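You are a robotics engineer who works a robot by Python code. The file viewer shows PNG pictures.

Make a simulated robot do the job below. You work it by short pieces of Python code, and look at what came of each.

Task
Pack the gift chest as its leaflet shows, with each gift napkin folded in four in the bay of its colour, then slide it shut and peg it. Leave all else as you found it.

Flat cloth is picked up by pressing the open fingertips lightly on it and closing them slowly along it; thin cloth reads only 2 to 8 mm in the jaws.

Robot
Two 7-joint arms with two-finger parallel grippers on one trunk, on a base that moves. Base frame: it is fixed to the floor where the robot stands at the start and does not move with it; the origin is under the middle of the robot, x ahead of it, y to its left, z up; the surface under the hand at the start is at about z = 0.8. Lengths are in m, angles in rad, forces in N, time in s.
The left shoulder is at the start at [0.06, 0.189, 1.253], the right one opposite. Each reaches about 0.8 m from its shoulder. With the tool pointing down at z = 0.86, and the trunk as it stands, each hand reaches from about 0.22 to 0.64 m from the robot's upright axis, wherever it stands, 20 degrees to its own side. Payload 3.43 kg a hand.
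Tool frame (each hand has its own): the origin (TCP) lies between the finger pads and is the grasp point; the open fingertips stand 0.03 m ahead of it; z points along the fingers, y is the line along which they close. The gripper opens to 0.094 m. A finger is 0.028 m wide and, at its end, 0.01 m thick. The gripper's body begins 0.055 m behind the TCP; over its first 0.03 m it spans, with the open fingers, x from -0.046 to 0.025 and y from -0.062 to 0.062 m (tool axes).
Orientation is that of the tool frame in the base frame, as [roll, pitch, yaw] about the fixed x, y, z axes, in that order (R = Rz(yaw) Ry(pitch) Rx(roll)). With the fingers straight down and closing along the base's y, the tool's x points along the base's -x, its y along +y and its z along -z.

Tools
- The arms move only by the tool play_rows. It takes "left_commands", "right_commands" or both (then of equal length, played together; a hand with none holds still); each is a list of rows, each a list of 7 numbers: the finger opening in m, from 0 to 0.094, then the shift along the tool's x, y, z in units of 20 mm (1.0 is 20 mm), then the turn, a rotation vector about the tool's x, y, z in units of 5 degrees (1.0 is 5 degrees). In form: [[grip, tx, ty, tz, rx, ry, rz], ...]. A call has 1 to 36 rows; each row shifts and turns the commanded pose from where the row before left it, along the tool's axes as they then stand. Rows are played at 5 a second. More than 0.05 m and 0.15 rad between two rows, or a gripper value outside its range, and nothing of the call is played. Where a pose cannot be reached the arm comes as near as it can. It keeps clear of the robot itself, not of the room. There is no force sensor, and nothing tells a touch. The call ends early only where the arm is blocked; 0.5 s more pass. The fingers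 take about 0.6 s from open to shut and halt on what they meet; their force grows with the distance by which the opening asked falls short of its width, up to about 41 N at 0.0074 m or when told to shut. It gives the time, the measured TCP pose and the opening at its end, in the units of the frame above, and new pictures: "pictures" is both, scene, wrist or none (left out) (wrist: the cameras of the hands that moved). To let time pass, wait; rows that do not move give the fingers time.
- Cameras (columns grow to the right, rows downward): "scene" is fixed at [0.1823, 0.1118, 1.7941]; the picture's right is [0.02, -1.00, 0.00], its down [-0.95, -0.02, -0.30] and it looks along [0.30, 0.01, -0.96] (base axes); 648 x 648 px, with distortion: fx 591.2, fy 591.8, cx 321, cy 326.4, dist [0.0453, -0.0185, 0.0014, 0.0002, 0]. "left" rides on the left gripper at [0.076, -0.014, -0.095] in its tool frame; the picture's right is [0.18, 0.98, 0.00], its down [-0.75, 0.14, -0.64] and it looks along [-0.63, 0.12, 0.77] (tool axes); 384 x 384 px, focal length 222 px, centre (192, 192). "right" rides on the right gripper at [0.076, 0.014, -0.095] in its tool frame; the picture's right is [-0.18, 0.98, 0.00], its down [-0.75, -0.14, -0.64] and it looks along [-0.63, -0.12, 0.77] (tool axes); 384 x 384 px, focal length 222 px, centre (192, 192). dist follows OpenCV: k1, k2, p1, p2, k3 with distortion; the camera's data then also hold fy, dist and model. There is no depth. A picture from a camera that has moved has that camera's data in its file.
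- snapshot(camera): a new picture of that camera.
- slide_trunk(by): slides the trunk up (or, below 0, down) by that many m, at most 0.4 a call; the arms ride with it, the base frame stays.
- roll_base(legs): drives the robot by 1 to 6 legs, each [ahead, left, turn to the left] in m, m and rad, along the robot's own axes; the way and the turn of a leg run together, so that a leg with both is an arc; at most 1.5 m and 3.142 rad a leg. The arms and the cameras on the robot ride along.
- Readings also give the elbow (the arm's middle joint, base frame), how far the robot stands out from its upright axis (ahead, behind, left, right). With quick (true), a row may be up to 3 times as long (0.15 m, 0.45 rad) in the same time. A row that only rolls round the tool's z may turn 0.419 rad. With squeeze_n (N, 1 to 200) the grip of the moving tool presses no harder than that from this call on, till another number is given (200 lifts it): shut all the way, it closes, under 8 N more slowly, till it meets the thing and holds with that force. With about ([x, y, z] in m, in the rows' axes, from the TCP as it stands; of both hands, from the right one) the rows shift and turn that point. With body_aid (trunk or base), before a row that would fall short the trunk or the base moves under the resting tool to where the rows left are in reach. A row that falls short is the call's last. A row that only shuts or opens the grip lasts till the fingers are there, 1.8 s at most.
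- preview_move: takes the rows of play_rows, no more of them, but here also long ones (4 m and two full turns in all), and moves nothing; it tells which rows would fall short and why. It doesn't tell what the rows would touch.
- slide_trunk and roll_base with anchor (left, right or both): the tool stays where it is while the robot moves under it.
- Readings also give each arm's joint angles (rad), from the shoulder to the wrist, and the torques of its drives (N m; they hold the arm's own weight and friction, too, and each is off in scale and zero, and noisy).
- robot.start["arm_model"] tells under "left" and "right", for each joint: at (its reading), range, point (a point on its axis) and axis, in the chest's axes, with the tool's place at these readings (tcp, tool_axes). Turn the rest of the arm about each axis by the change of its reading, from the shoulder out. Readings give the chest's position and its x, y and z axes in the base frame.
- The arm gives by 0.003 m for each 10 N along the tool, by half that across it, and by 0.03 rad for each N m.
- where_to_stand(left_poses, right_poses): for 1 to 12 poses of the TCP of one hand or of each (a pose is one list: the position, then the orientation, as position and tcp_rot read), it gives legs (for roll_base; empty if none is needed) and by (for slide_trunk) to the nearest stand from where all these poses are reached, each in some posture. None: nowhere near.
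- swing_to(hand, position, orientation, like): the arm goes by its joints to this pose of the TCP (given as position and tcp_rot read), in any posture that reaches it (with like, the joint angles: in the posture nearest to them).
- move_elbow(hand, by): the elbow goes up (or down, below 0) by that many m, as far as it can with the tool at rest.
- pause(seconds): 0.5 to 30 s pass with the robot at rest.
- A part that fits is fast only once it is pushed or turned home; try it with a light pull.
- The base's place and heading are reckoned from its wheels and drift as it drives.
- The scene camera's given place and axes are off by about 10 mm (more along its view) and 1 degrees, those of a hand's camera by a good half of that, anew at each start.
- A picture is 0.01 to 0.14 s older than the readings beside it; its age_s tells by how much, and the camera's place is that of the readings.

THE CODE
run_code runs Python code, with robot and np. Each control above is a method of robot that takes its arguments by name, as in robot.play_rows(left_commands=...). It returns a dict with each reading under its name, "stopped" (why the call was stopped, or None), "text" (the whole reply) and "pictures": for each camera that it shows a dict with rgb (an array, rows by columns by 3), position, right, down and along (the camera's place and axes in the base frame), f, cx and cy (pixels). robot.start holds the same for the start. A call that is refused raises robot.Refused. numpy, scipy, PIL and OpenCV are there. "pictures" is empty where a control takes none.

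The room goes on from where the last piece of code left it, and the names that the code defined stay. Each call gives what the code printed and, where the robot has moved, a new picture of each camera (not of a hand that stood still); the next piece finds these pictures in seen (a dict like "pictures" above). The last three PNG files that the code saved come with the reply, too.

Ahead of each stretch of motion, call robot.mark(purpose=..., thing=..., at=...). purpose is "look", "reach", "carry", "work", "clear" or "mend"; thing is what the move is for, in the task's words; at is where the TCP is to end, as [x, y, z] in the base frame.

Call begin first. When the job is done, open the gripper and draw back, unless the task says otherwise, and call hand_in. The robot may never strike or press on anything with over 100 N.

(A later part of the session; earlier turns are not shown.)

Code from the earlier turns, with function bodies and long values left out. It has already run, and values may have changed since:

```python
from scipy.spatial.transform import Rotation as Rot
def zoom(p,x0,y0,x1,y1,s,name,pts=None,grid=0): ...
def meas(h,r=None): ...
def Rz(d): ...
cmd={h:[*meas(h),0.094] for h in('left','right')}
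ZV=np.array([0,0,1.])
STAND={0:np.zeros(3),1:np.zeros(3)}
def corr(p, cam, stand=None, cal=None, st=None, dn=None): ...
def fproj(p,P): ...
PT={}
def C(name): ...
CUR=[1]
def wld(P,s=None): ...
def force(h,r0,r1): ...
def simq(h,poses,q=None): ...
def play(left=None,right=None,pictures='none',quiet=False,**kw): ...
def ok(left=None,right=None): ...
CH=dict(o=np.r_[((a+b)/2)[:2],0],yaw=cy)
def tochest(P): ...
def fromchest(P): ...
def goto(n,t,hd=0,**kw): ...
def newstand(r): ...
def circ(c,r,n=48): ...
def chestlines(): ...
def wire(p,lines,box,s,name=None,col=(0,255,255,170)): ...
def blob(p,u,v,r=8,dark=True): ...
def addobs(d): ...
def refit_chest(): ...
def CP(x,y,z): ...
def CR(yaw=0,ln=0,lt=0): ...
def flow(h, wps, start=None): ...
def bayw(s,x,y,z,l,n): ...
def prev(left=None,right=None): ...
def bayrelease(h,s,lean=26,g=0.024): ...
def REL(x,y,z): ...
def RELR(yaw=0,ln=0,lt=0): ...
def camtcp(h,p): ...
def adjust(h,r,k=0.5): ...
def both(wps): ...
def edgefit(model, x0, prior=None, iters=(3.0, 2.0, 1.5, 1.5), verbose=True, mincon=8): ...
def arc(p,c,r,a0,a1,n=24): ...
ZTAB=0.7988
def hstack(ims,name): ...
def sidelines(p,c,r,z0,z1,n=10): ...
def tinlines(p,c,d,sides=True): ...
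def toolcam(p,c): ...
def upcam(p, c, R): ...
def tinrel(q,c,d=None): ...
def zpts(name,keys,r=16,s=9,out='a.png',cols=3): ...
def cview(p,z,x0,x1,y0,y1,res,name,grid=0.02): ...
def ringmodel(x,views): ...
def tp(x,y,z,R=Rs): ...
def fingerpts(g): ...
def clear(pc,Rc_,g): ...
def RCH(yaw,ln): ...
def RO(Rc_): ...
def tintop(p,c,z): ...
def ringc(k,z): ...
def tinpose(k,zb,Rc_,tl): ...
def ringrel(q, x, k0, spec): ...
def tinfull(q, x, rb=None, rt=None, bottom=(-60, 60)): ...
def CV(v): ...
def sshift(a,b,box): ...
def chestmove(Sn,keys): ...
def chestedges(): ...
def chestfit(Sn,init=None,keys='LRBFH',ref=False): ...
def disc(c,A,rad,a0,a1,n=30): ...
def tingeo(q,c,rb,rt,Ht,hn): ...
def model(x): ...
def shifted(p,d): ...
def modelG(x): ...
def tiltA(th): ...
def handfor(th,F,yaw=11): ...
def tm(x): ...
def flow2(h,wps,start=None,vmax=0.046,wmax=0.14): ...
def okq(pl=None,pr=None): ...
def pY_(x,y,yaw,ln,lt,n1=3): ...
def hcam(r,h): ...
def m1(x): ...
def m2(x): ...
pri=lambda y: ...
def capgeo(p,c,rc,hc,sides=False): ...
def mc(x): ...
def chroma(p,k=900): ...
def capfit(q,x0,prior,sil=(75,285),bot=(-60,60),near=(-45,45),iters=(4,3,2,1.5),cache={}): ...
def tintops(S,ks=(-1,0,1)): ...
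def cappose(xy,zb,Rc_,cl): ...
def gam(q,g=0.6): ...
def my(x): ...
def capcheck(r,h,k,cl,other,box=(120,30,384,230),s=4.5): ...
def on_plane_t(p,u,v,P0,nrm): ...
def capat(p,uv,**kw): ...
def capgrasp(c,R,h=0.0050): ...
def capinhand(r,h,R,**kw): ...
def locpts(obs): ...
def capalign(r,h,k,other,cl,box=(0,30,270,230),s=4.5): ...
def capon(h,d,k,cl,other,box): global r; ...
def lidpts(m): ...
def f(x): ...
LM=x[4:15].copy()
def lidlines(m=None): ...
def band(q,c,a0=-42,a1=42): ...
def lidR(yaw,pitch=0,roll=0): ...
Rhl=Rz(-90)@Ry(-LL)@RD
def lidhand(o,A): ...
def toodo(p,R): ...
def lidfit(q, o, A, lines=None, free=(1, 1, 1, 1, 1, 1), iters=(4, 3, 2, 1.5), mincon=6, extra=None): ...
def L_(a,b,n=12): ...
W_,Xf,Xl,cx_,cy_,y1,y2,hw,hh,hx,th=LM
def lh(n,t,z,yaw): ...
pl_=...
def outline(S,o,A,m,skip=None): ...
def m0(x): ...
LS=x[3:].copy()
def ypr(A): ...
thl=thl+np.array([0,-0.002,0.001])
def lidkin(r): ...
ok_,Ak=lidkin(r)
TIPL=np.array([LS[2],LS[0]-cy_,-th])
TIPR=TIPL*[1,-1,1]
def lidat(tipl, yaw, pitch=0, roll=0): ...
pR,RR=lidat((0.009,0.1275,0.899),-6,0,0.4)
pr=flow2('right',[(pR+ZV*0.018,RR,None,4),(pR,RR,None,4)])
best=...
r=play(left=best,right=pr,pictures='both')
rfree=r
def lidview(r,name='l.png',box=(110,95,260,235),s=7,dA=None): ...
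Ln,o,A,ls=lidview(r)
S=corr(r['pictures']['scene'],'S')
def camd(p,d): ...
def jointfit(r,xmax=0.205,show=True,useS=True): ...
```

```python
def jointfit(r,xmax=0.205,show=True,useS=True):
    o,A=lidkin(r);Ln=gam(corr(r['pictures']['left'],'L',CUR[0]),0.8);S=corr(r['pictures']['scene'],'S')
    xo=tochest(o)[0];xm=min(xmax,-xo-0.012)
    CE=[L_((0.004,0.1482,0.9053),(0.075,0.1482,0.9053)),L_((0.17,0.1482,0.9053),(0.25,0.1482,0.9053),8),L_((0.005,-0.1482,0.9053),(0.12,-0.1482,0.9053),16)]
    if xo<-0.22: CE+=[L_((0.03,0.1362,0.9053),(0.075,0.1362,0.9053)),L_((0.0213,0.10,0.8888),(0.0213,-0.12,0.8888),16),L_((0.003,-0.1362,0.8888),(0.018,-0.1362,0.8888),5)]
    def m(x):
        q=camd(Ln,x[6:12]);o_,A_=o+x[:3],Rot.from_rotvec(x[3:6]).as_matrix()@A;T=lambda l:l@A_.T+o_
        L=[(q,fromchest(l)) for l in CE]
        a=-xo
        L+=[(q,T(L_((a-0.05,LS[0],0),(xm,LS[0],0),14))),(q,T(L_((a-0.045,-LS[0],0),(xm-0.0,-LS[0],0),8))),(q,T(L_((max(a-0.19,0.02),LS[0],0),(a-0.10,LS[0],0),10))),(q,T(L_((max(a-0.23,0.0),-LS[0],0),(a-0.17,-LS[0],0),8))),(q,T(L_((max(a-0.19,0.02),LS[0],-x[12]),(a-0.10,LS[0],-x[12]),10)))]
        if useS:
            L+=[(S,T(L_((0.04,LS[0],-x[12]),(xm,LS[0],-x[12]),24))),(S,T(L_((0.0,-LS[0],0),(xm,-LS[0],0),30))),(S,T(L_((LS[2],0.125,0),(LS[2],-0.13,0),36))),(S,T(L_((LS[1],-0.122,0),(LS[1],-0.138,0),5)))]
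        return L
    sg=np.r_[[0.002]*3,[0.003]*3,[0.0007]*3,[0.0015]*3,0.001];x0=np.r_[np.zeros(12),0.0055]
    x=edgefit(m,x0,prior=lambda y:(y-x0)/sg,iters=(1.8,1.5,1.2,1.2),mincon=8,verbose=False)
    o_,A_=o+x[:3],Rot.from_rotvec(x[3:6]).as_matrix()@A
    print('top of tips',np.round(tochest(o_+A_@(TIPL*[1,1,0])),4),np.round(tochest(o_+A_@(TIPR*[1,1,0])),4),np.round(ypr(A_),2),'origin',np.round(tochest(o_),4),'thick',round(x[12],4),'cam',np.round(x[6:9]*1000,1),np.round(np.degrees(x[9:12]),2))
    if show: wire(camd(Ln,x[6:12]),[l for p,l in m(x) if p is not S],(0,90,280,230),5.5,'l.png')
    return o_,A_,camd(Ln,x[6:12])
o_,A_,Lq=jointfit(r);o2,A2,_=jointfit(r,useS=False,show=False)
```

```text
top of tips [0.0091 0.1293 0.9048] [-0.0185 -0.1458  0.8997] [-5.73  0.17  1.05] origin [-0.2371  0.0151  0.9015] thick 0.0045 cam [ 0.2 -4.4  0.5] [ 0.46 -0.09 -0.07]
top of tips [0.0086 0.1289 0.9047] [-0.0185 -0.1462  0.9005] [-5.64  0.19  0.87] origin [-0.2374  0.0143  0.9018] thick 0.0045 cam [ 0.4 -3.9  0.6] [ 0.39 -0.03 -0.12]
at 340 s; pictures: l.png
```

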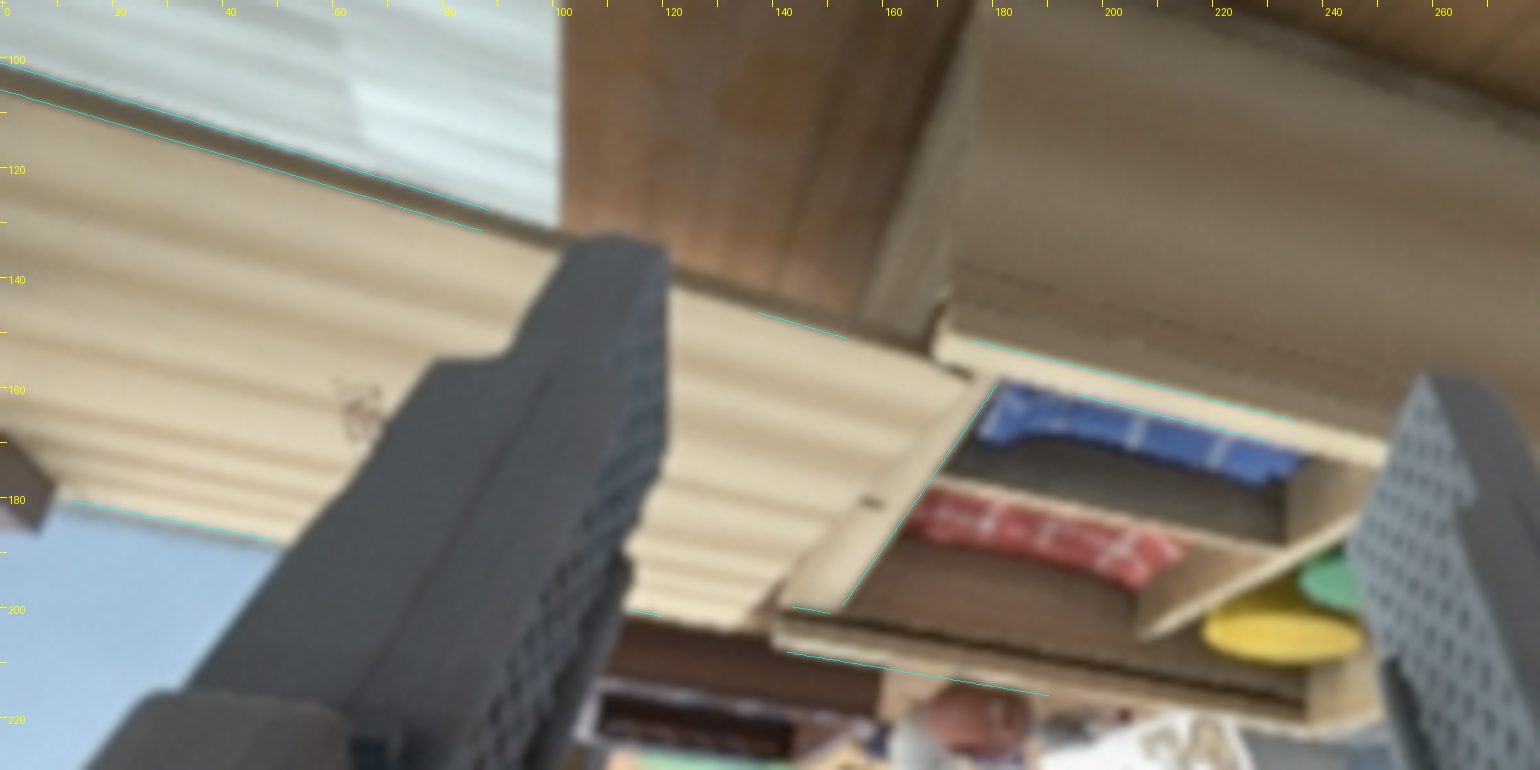

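```python
th=0.005;LM[10]=th;TIPL=np.array([LS[2],LS[0]-cy_,-th]);TIPR=TIPL*[1,-1,1]
Rhl0,thl0=Rhl.copy(),thl.copy()
def recal(o_,A_):
    # take the fitted lid pose as what the commanded hand pose gives
    global Rhl,thl
    Rw=Rz(np.degrees(STAND[CUR[0]][2]))@cmd['right'][1];Rhl=A_.T@Rw;thl=A_.T@(wld(cmd['right'][0])-o_)
Am=Rot.from_matrix(np.array([A_,A2])).mean().as_matrix();recal((o_+o2)/2,Am)
wp=[(*lidat((0.009,0.1293,0.8915),-5.7,0,0.35),None,2),(*lidat((0.009,0.1300,0.8888),-5.7,0,0.35),None,2),(*lidat((0.0105,0.1372,0.8888),-5.5,0,0.35),None,3)]
pr=flow2('right',wp)
def chestchk(r,keys='LRB'):
    S=corr(r['pictures']['scene'],'S');return [np.round(sshift(SPRE,r['pictures']['scene'],b),2).tolist() for b in[(333,225,356,250),(496,186,520,210)]]
SPRE=r['pictures']['scene']
if ok(None,pr):
    robot.mark(purpose='work',thing='lid',at=list(map(float,pr[-1][0])))
    r=play(right=pr,pictures='both');print('F',force('right',rfree,r),'chest px',chestchk(r))
    r['pictures']['left']=robot.snapshot(camera='left')['pictures']['left']
    o_,A_,Lq=jointfit(r);S=corr(r['pictures']['scene'],'S')
    hstack([wire(S,[],(375,355,425,400),12),wire(gam(Lq,1),[],(150,130,200,175),12)],'a.png')
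```

```text
every row is in reach
right p [ 0.1498 -0.1354  0.9294] rpy [-3.14   0.21   1.726] w 0.0195 err mm [ 2.5  0.6 -0.6] deg [ 0.19 -0.06  0.07]
   q [-0.194, 0.204, 1.29, 1.484, -0.737, 0.304, 2.587] tau [-0.67, -7.67, -8.75, -2.81, -0.22, 0.08, -0.05]
t 341.6 stopped None trunk [-0.831, 0.159] base [-0.209, -0.0465, 0.263]
F [ 1.3253 -0.7625 -0.6337] chest px [[-0.0, -0.019999999552965164], [-0.019999999552965164, 0.009999999776482582]]
top of tips [0.0119 0.1364 0.8947] [-0.0163 -0.1386  0.8922] [-5.85 -0.2   0.51] origin [-0.2345  0.0227  0.8943] thick 0.0048 cam [-0.1 -4.2  0.3] [ 0.45 -0.16 -0.05]
at 342 s; pictures: scene, right, l.png, a.png
```

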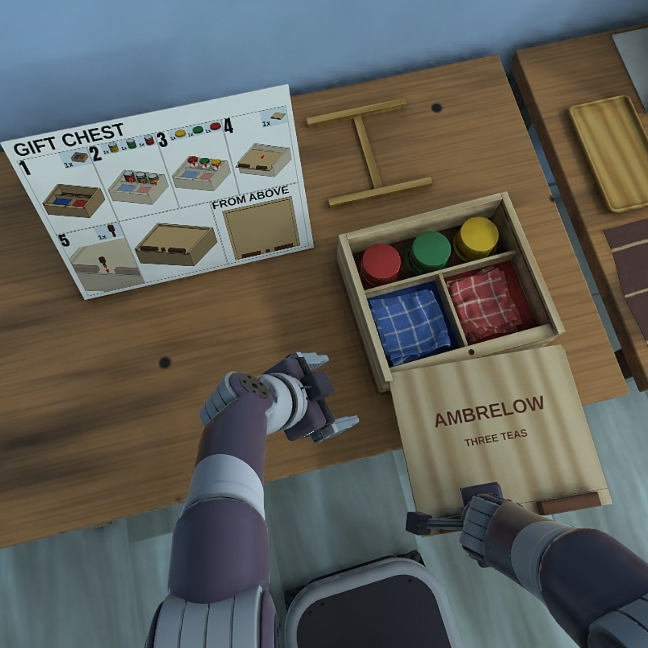

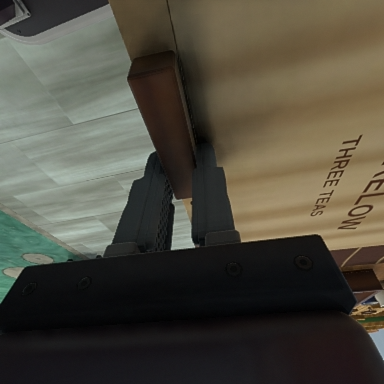

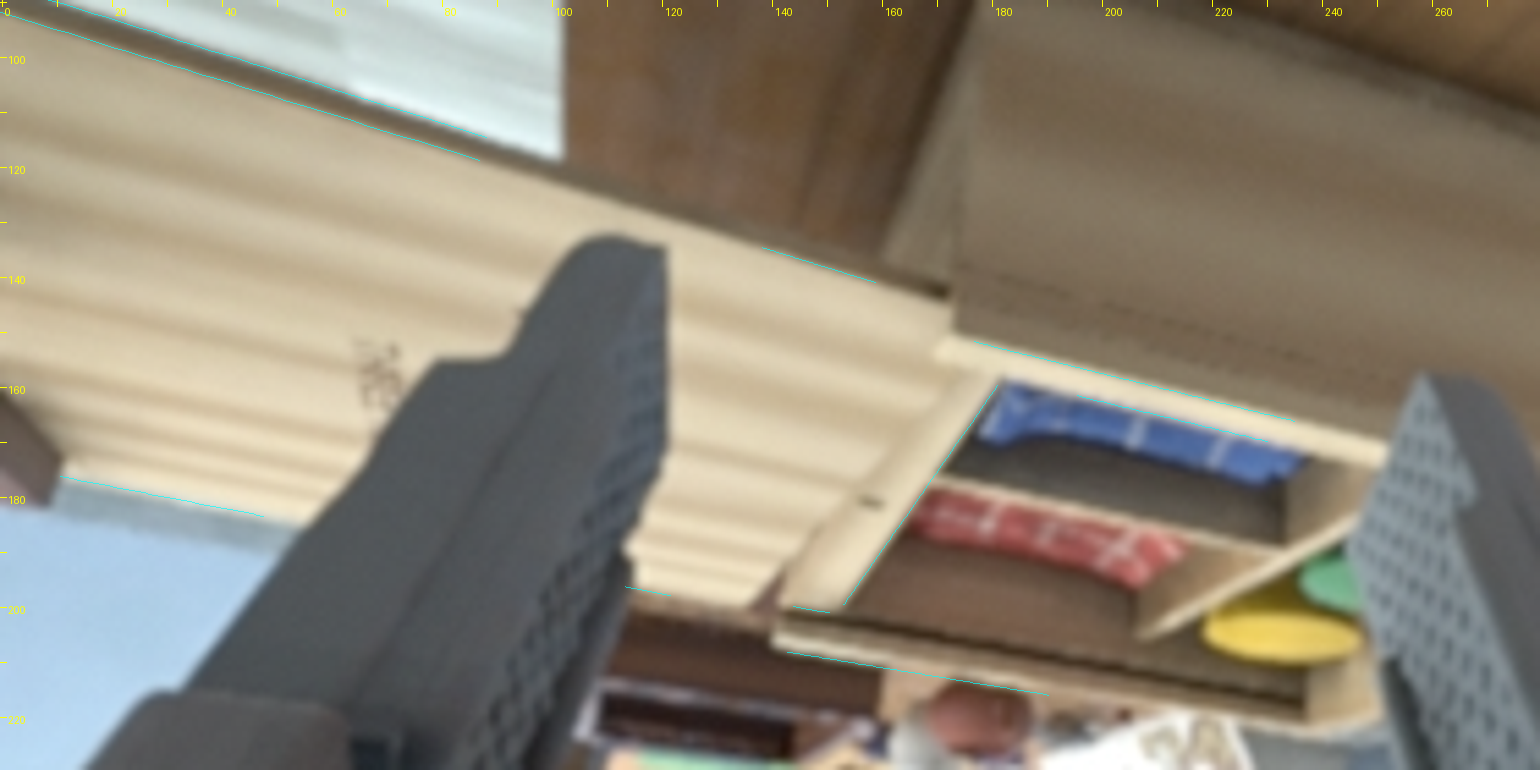

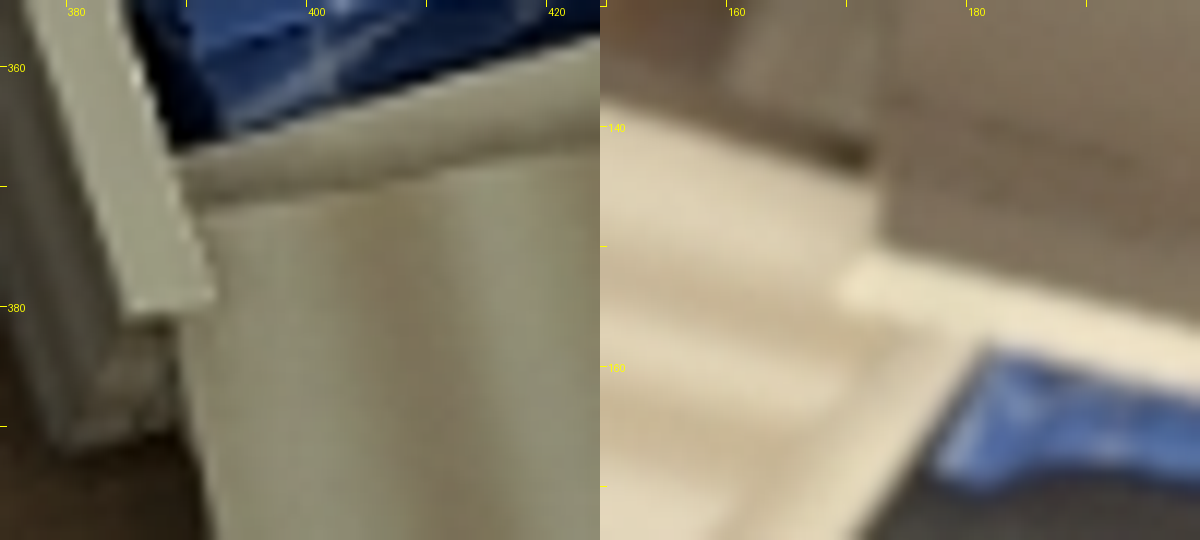

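```python
import inspect
def lidgo(wps,pictures='both',g=0.0):
    P=flow2('right',[(*lidat(*w[:4]),g,w[4]) for w in wps])
    assert ok(right=P),prev(right=P)['text']
    rr=play(right=P,pictures=pictures,quiet=True)
    if pictures!='none': rr['pictures']['left']=robot.snapshot(camera='left')['pictures']['left']
    return rr
r0=r
robot.mark(purpose='work',thing='lid of the gift chest',at=[float(v) for v in lidat((0.013,0.138,0.8888),-2.5,0,0.35)[0]])
r=lidgo([((0.013,0.138,0.8888),-2.5,0,0.35,3)])
print(r['ok'],r['right_width'],force('right',r0,r),chestchk(r))
o_,A_,qL=jointfit(r)
from PIL import Image
im=r['pictures']['scene']['rgb']
Image.fromarray(im[180:440,320:600]).resize((1120,1040),Image.BICUBIC).save('s.png')
```

```text
every row is in reach
True 0.0195 [-1.3774  0.901   0.5115] [[-0.0, -0.009999999776482582], [-0.0, 0.009999999776482582]]
top of tips [0.0135 0.1365 0.8962] [-0.0001 -0.1397  0.8936] [-2.82  0.03  0.54] origin [-0.2266  0.0099  0.8948] thick 0.0046 cam [ 0.1 -4.1  0.5] [ 0.44 -0.1  -0.06]
at 343 s; pictures: scene, right, l.png, s.png
```

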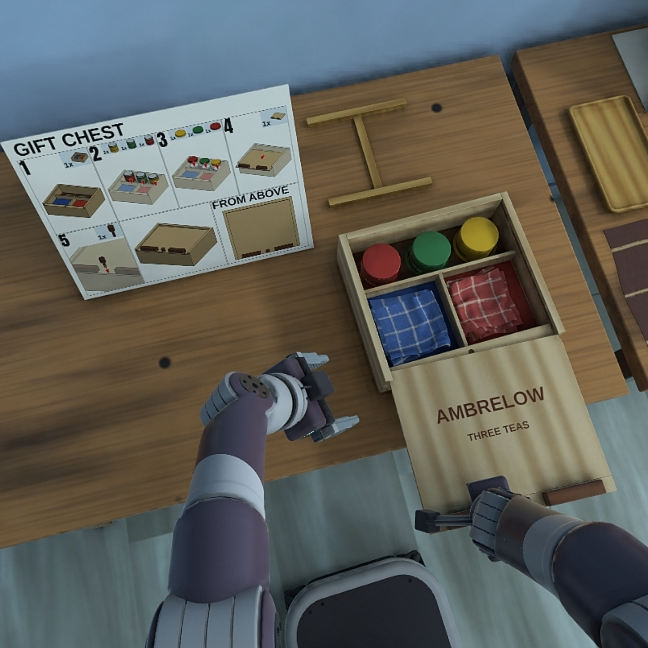

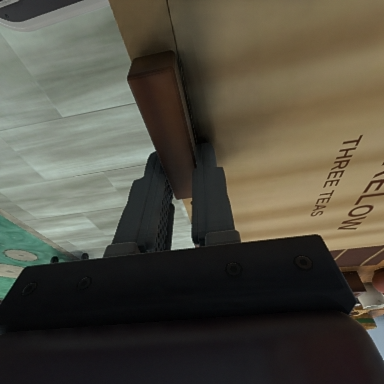

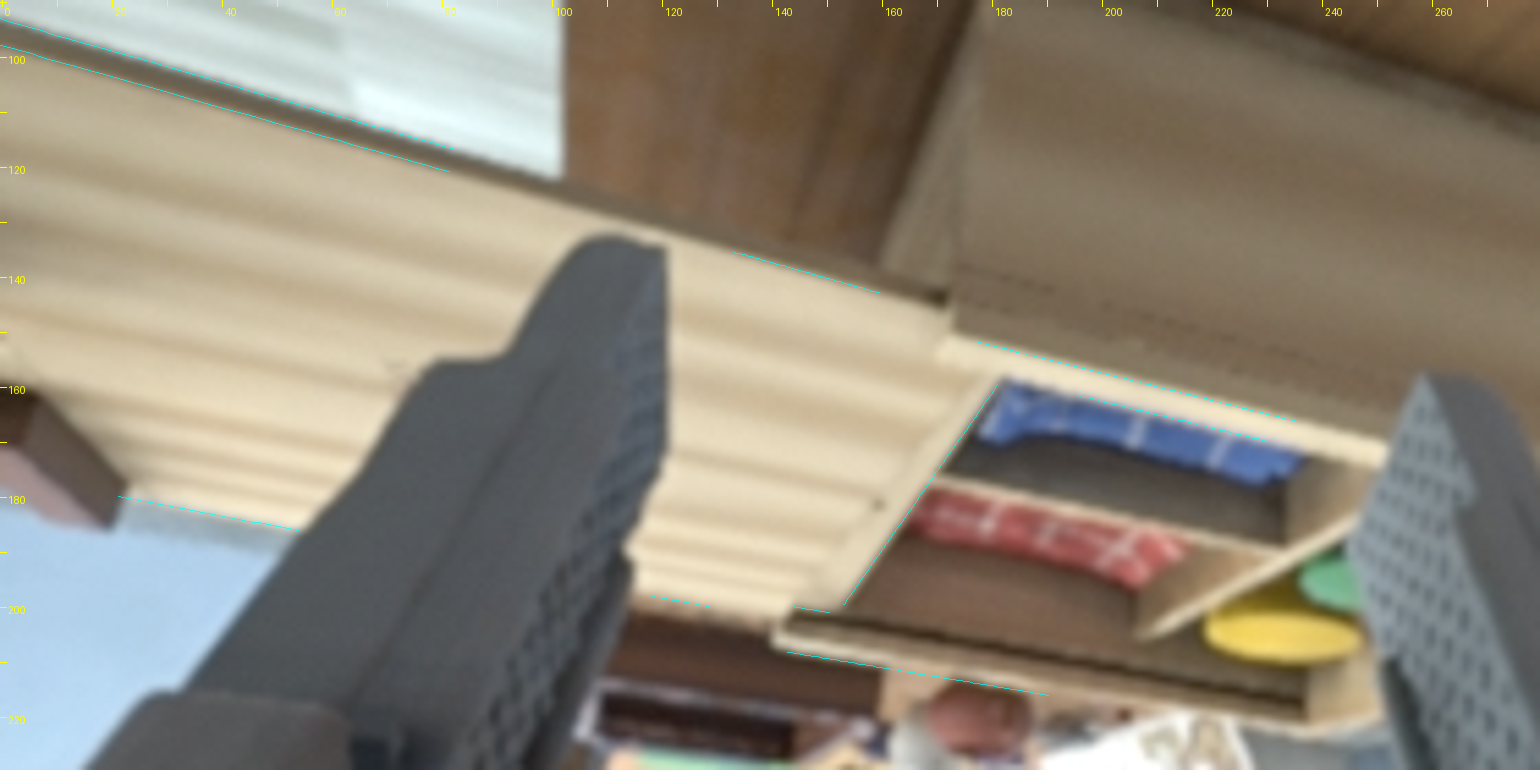

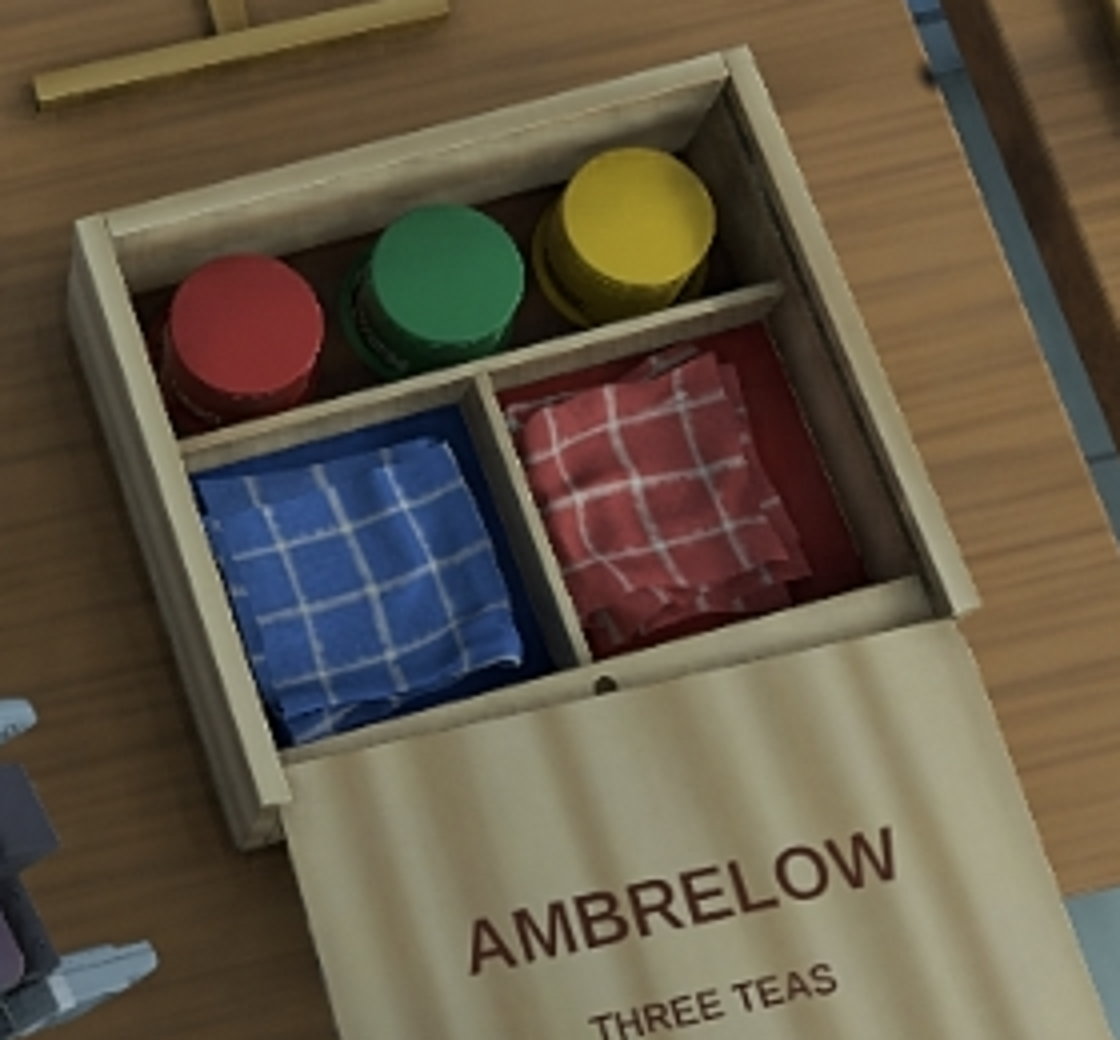

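```python
r0=r
robot.mark(purpose='work',thing='lid of the gift chest',at=[float(v) for v in lidat((0.024,0.1393,0.8886),0.2,0,0.3)[0]])
r=lidgo([((0.016,0.1392,0.8886),-0.6,0,0.35,3),((0.024,0.1393,0.8886),0.2,0,0.3,2)])
print(r['ok'],r['right_width'],force('right',r0,r),chestchk(r))
o_,A_,qL=jointfit(r)
im=r['pictures']['scene']['rgb']
Image.fromarray(im[180:440,320:600]).resize((1120,1040),Image.BICUBIC).save('s.png')
```

```text
every row is in reach
True 0.0195 [ 1.0161 -1.6849 -3.215 ] [[0.009999999776482582, 0.0], [-0.009999999776482582, -0.019999999552965164]]
top of tips [0.0252 0.1384 0.8955] [ 0.024  -0.1381  0.8933] [-0.25  0.27  0.45] origin [-0.209   0.0012  0.8933] thick 0.0047 cam [ 0.2 -3.9  0.7] [ 0.4  -0.05 -0.06]
at 344 s; pictures: scene, right, l.png, s.png
```

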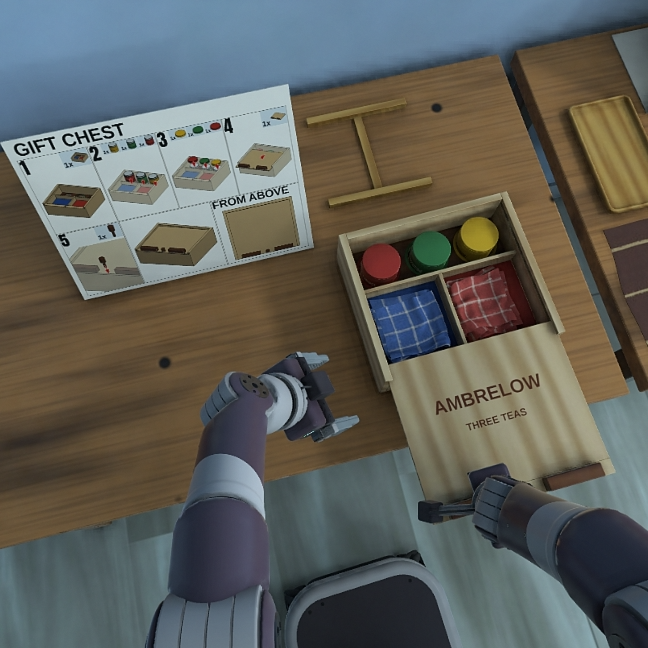

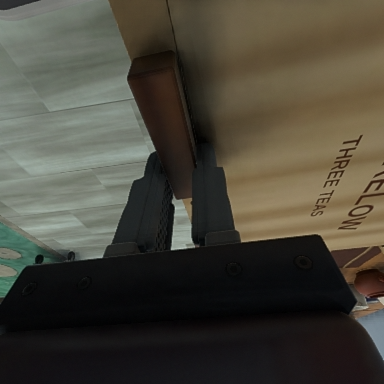

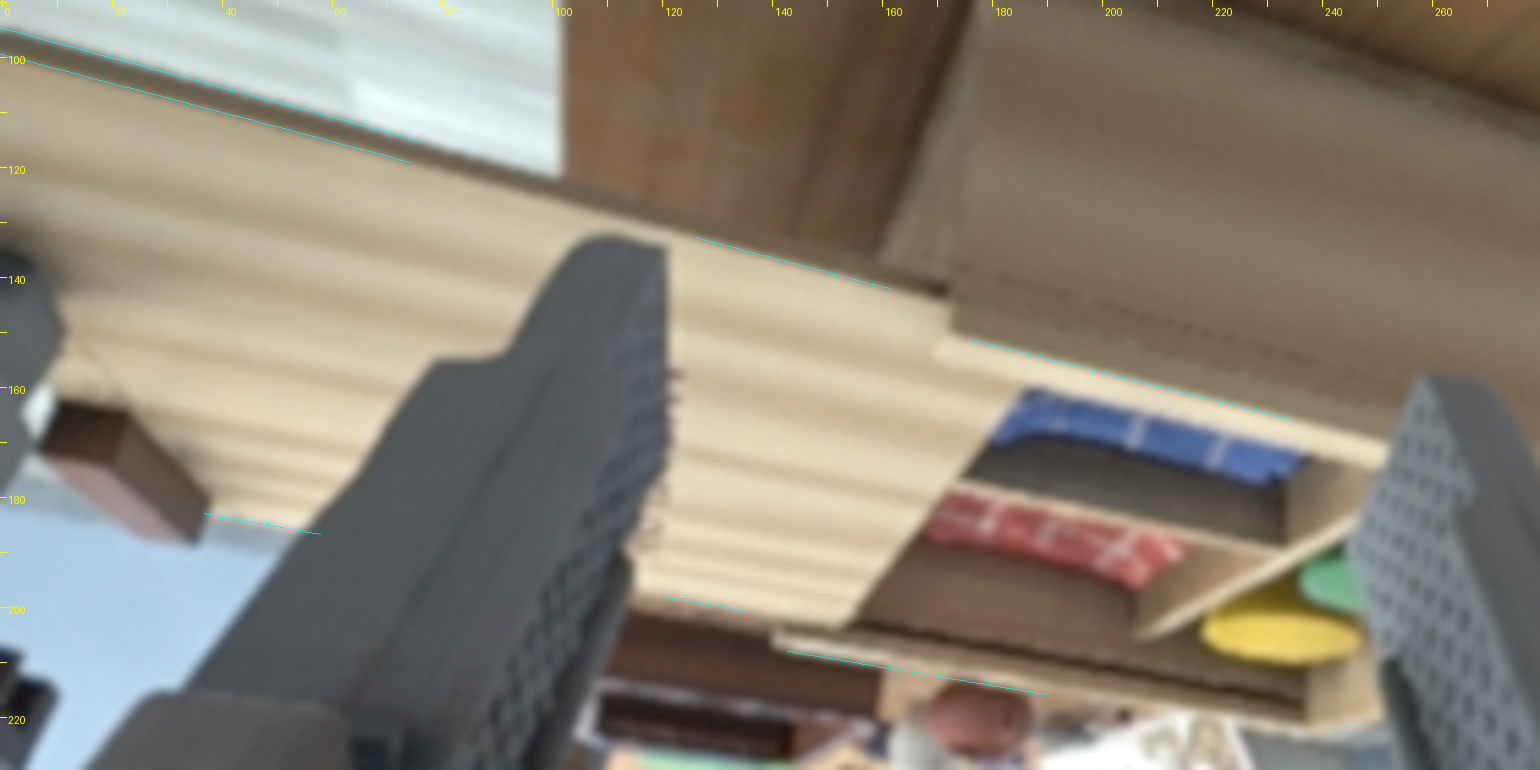

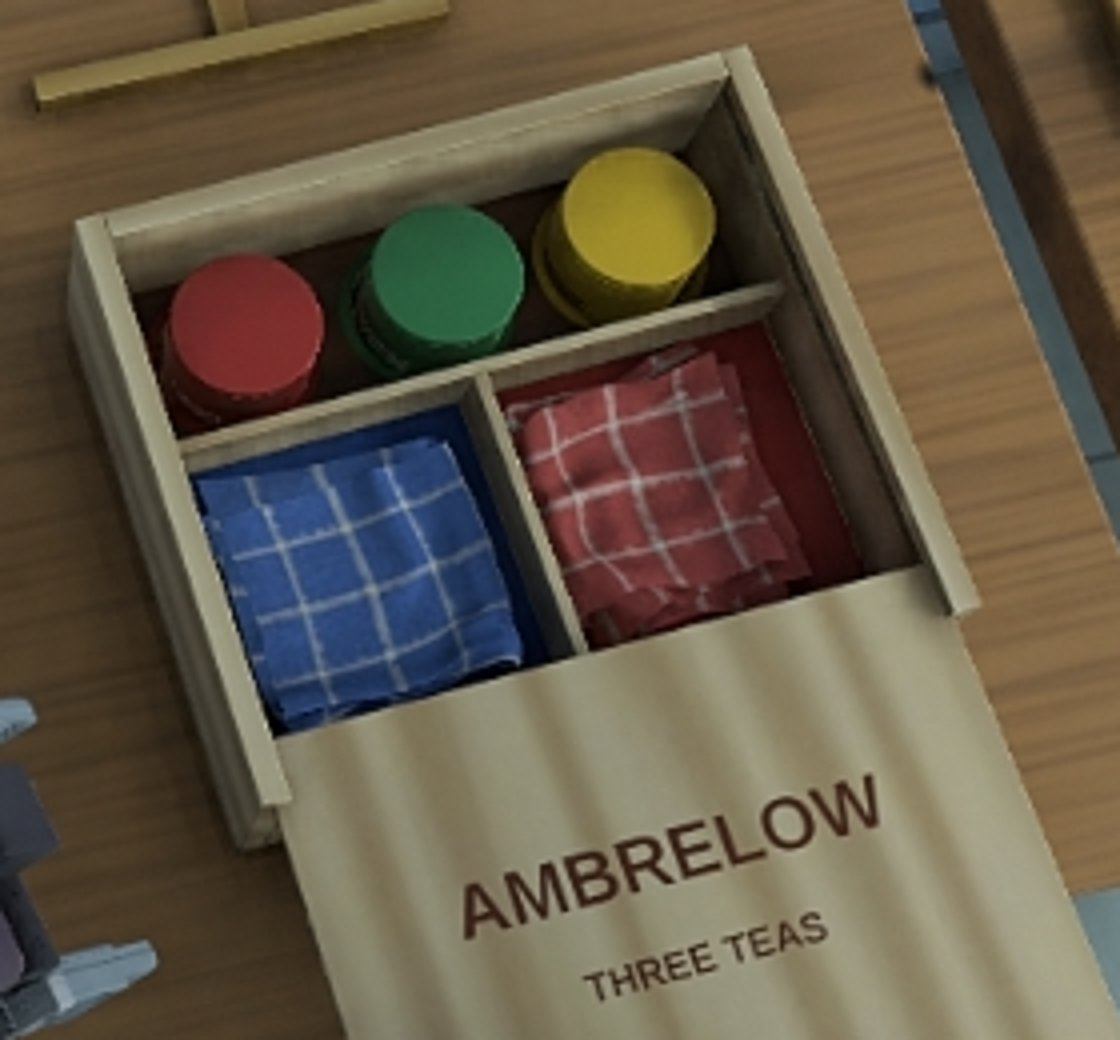

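```python
print(TIPL,TIPR,LS)
recal(o_,A_)
yl=TIPL[1]
r0=r
robot.mark(purpose='work',thing='lid of the gift chest',at=[float(v) for v in lidat((0.125,yl,0.8896),0,0,0.1)[0]])
r=lidgo([((0.04,yl,0.8898),-0.05,0.05,0.2,2),((0.125,yl,0.8896),0,0,0.1,7)])
print(r['ok'],r['right_width'],force('right',r0,r),chestchk(r))
o_,A_,qL=jointfit(r)
im=r['pictures']['scene']['rgb']
Image.fromarray(im[180:440,320:600]).resize((1120,1040),Image.BICUBIC).save('s.png')
```

```text
[ 0.2336  0.1383 -0.005 ] [ 0.2336 -0.1383 -0.005 ] [ 0.1418 -0.0111  0.2336]
every row is in reach
True 0.0195 [-1.421   0.9266 -3.7954] [[0.0, 0.019999999552965164], [-0.029999999329447746, -0.009999999776482582]]
top of tips [0.1261 0.1394 0.8958] [ 0.1271 -0.1371  0.8939] [0.21 0.06 0.39] origin [-0.107   0.0003  0.8946] thick -0.0 cam [ 0.2 -4.2  0.7] [ 0.42 -0.04 -0.04]
at 346 s; pictures: scene, right, l.png, s.png
```

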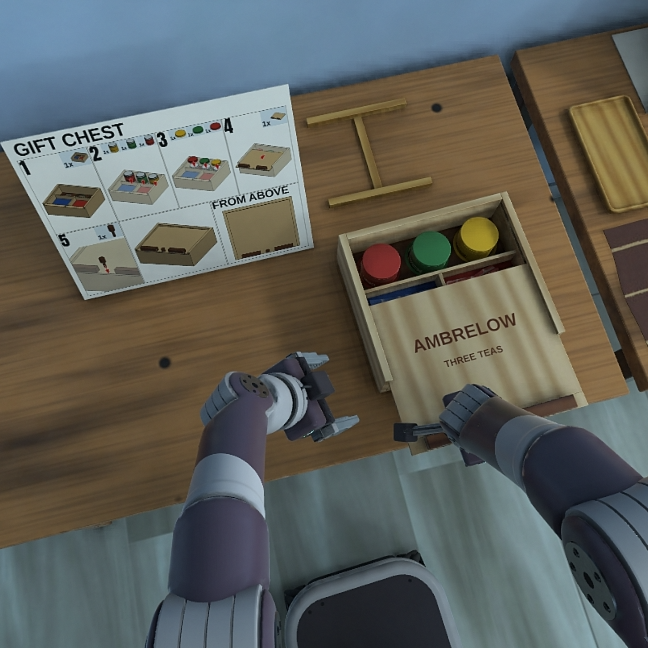

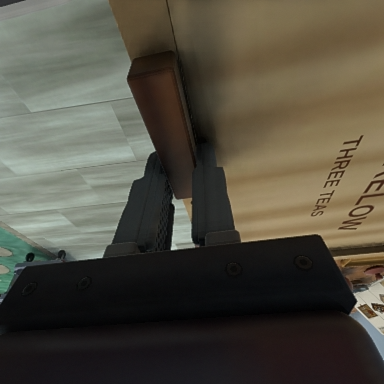

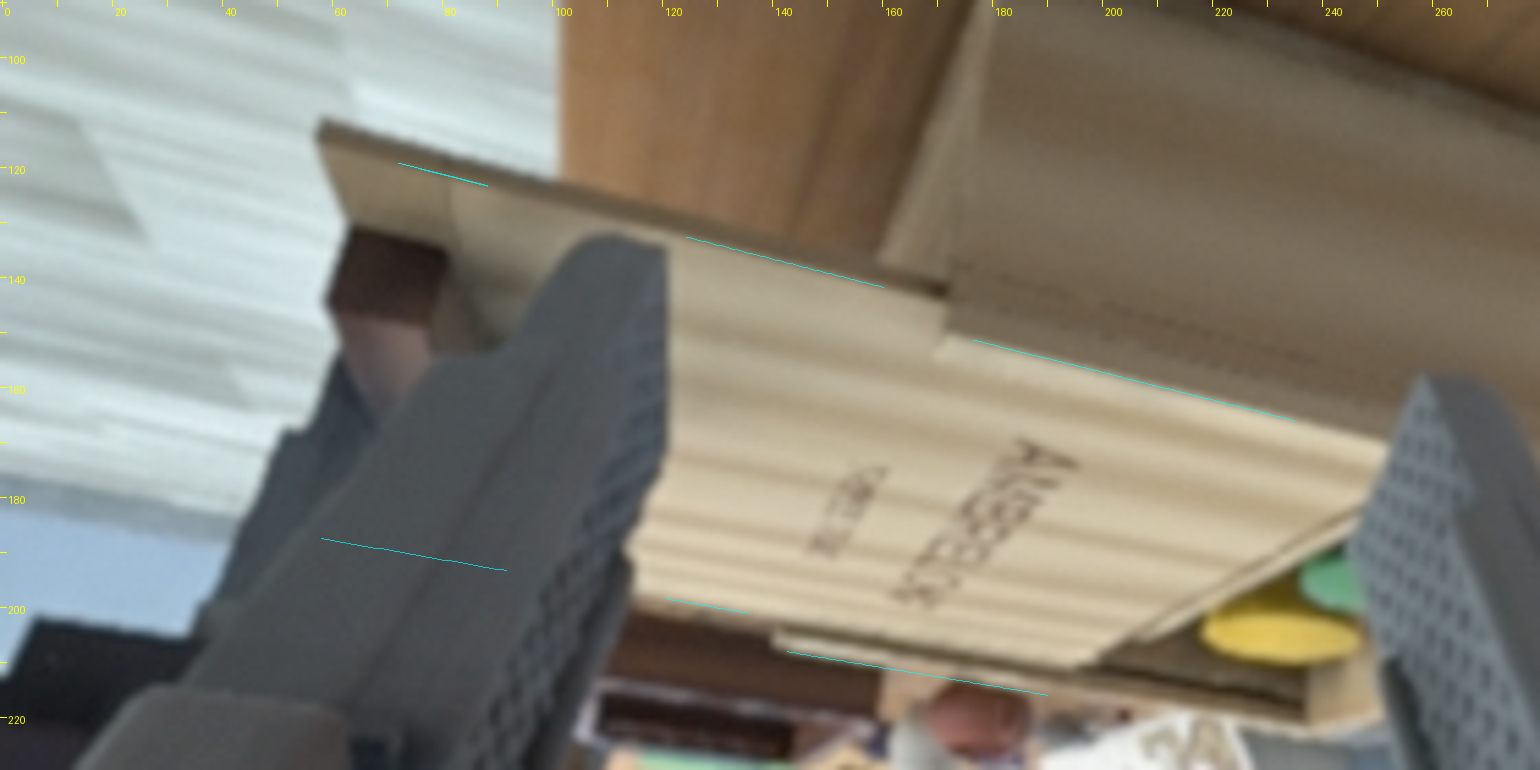

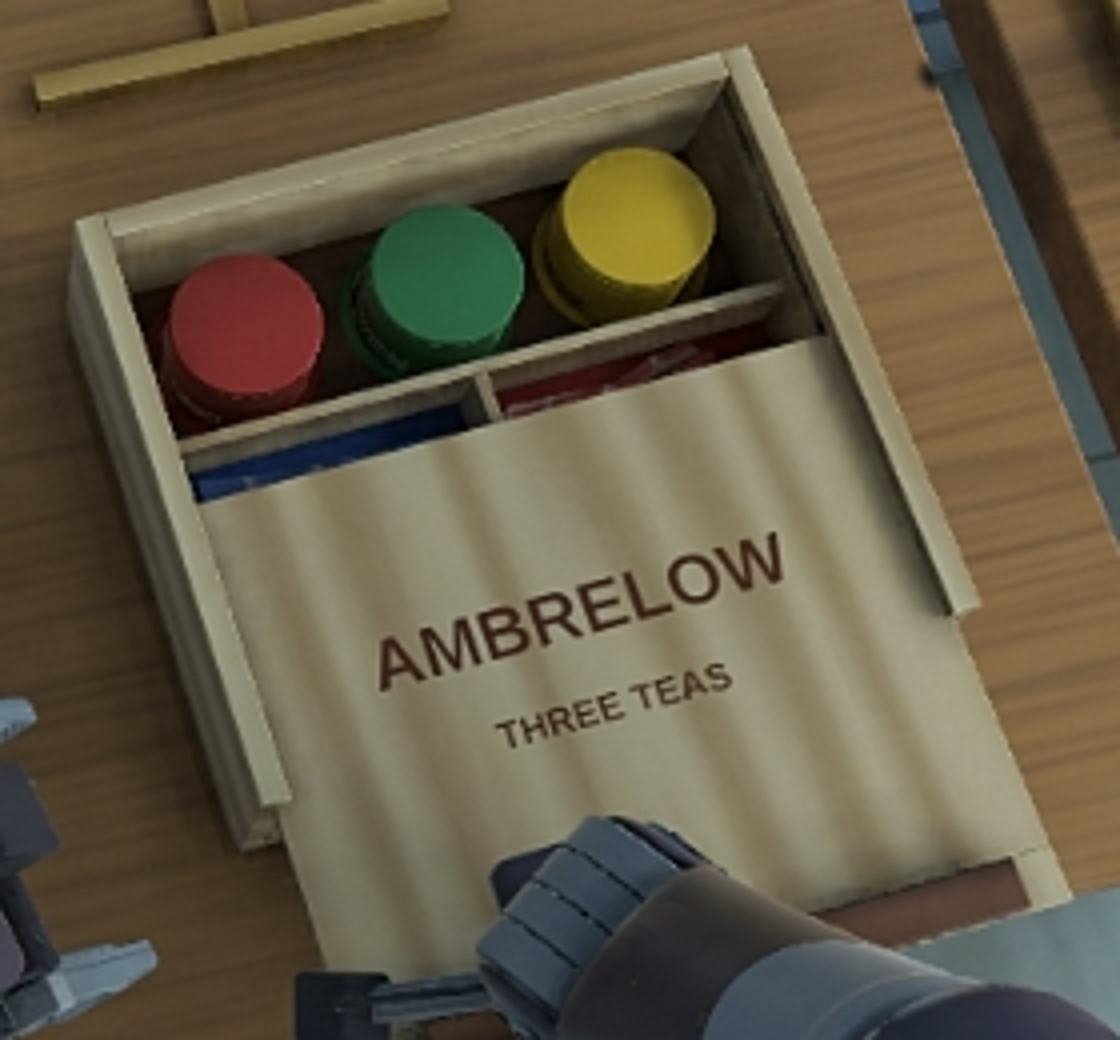

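```python
r0=r
print(r['right_joint angles'])
robot.mark(purpose='work',thing='lid of the gift chest',at=[float(v) for v in lidat((0.228,yl-0.0005,0.8896),-0.1,0,0.0)[0]])
r=lidgo([((0.228,yl-0.0005,0.8896),-0.1,0,0.0,9)])
print(r['ok'],r['right_width'],force('right',r0,r),chestchk(r),r['right_joint angles'])
o_,A_=lidkin(r);print(tochest(o_),ypr(A_))
im=r['pictures']['scene']['rgb']
Image.fromarray(im[180:440,320:600]).resize((1120,1040),Image.BICUBIC).save('s.png')
Image.fromarray(r['pictures']['left']['rgb']).resize((1152,1152),Image.BICUBIC).save('l.png')
```

```text
[-0.08, 0.6, 0.892, 1.262, -0.504, 0.461, 2.114]
every row is in reach
True 0.0195 [-2.6731 -3.4261 -3.4721] [[-0.3100000023841858, -0.28999999165534973], [-0.07000000029802322, -0.029999999329447746]] [-0.068, 0.956, 0.59, 0.916, -0.339, 0.726, 1.902]
[-0.0054  0.0018  0.8931] [-0.1388  0.136   0.1033]
at 349 s; pictures: scene, right, s.png, l.png
```

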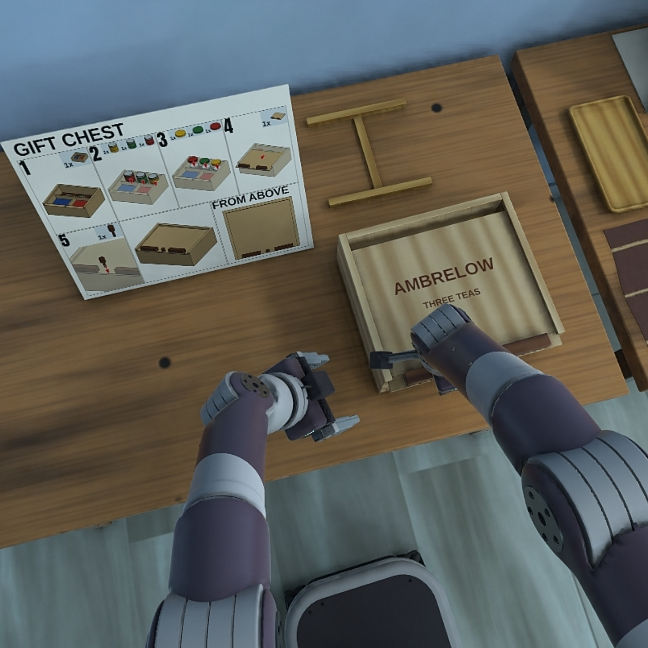

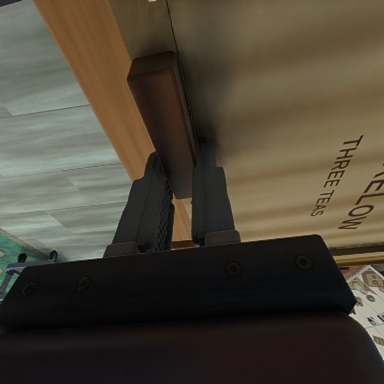

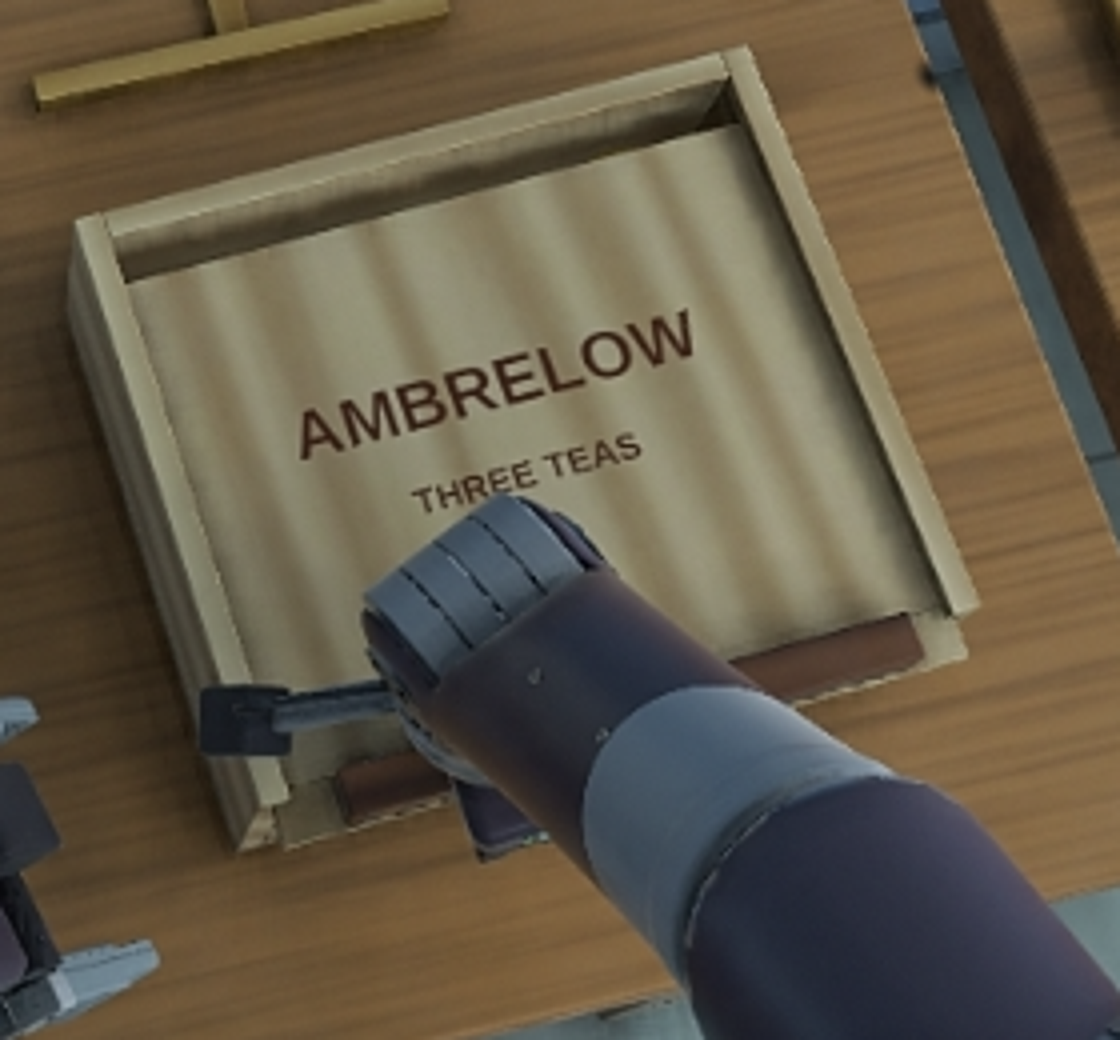

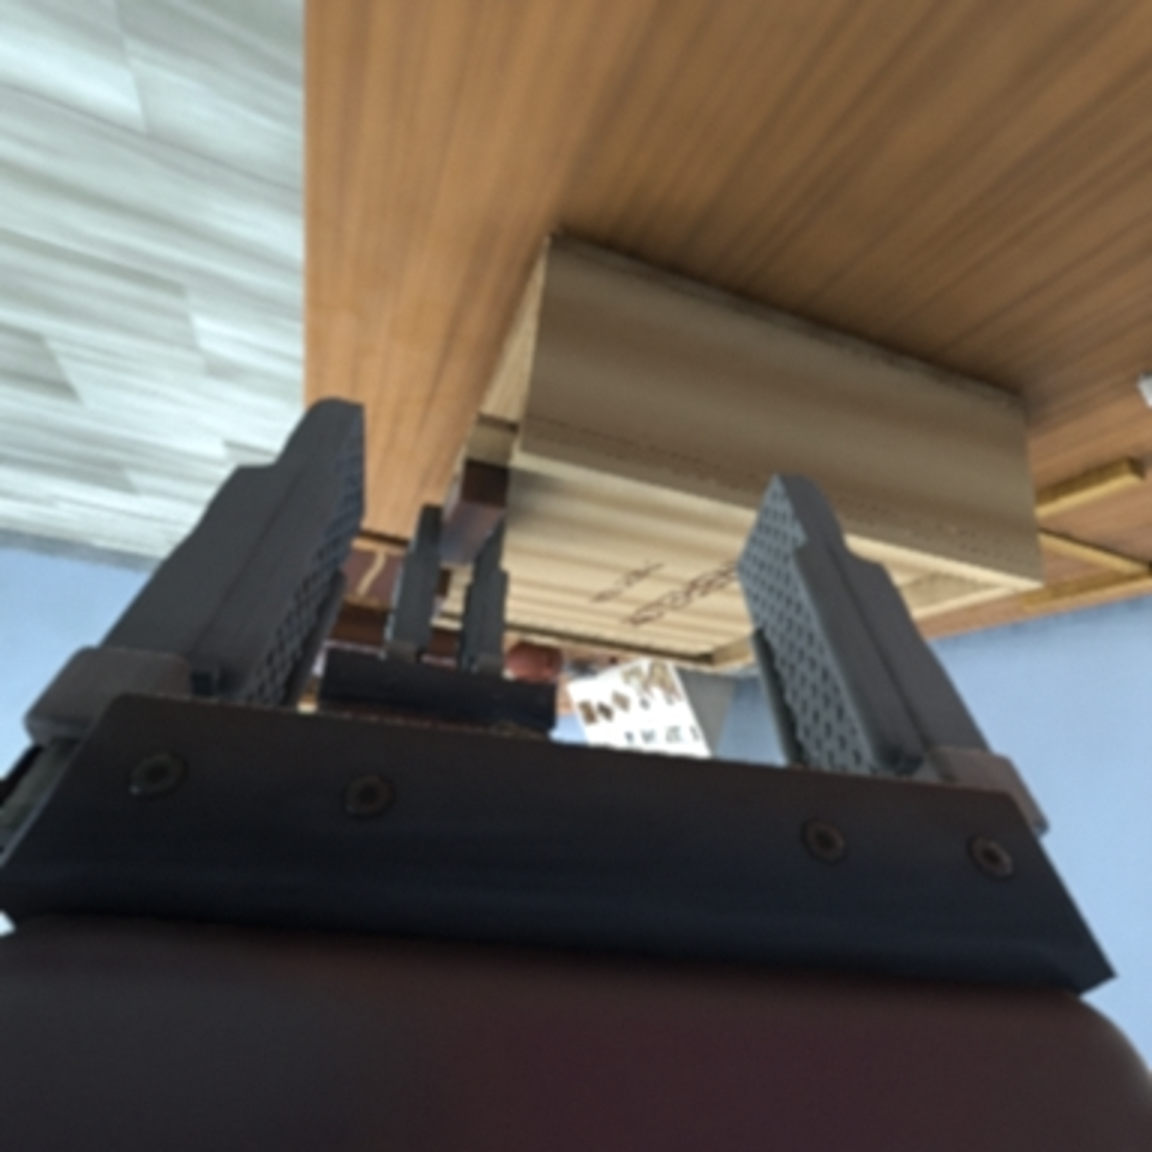

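```python
r0=r
robot.mark(purpose='work',thing='lid of the gift chest',at=[float(v) for v in lidat((0.2462,yl-0.001,0.8898),-0.05,0,0.0)[0]])
r=lidgo([((0.240,yl-0.001,0.8898),-0.05,0,0.0,2),((0.2462,yl-0.001,0.8898),-0.05,0,0.0,3)])
print(r['ok'],r['right_width'],force('right',r0,r),chestchk(r),r['right_joint angles'])
o_,A_=lidkin(r);print(tochest(o_),ypr(A_))
im=r['pictures']['scene']['rgb']
Image.fromarray(im[180:440,320:600]).resize((1120,1040),Image.BICUBIC).save('s.png')
Image.fromarray(r['pictures']['left']['rgb'][110:240,120:250]).resize((1170,1170),Image.BICUBIC).save('l.png')
```

```text
every row is in reach
True 0.0195 [-0.8221  4.0805 -1.8095] [[-0.38999998569488525, -0.49000000953674316], [0.019999999552965164, 0.03999999910593033]] [-0.061, 1.037, 0.522, 0.84, -0.311, 0.787, 1.861]
[0.0133 0.0007 0.8927] [-0.1513  0.0799  0.1604]
at 350 s; pictures: scene, right, s.png, l.png
```

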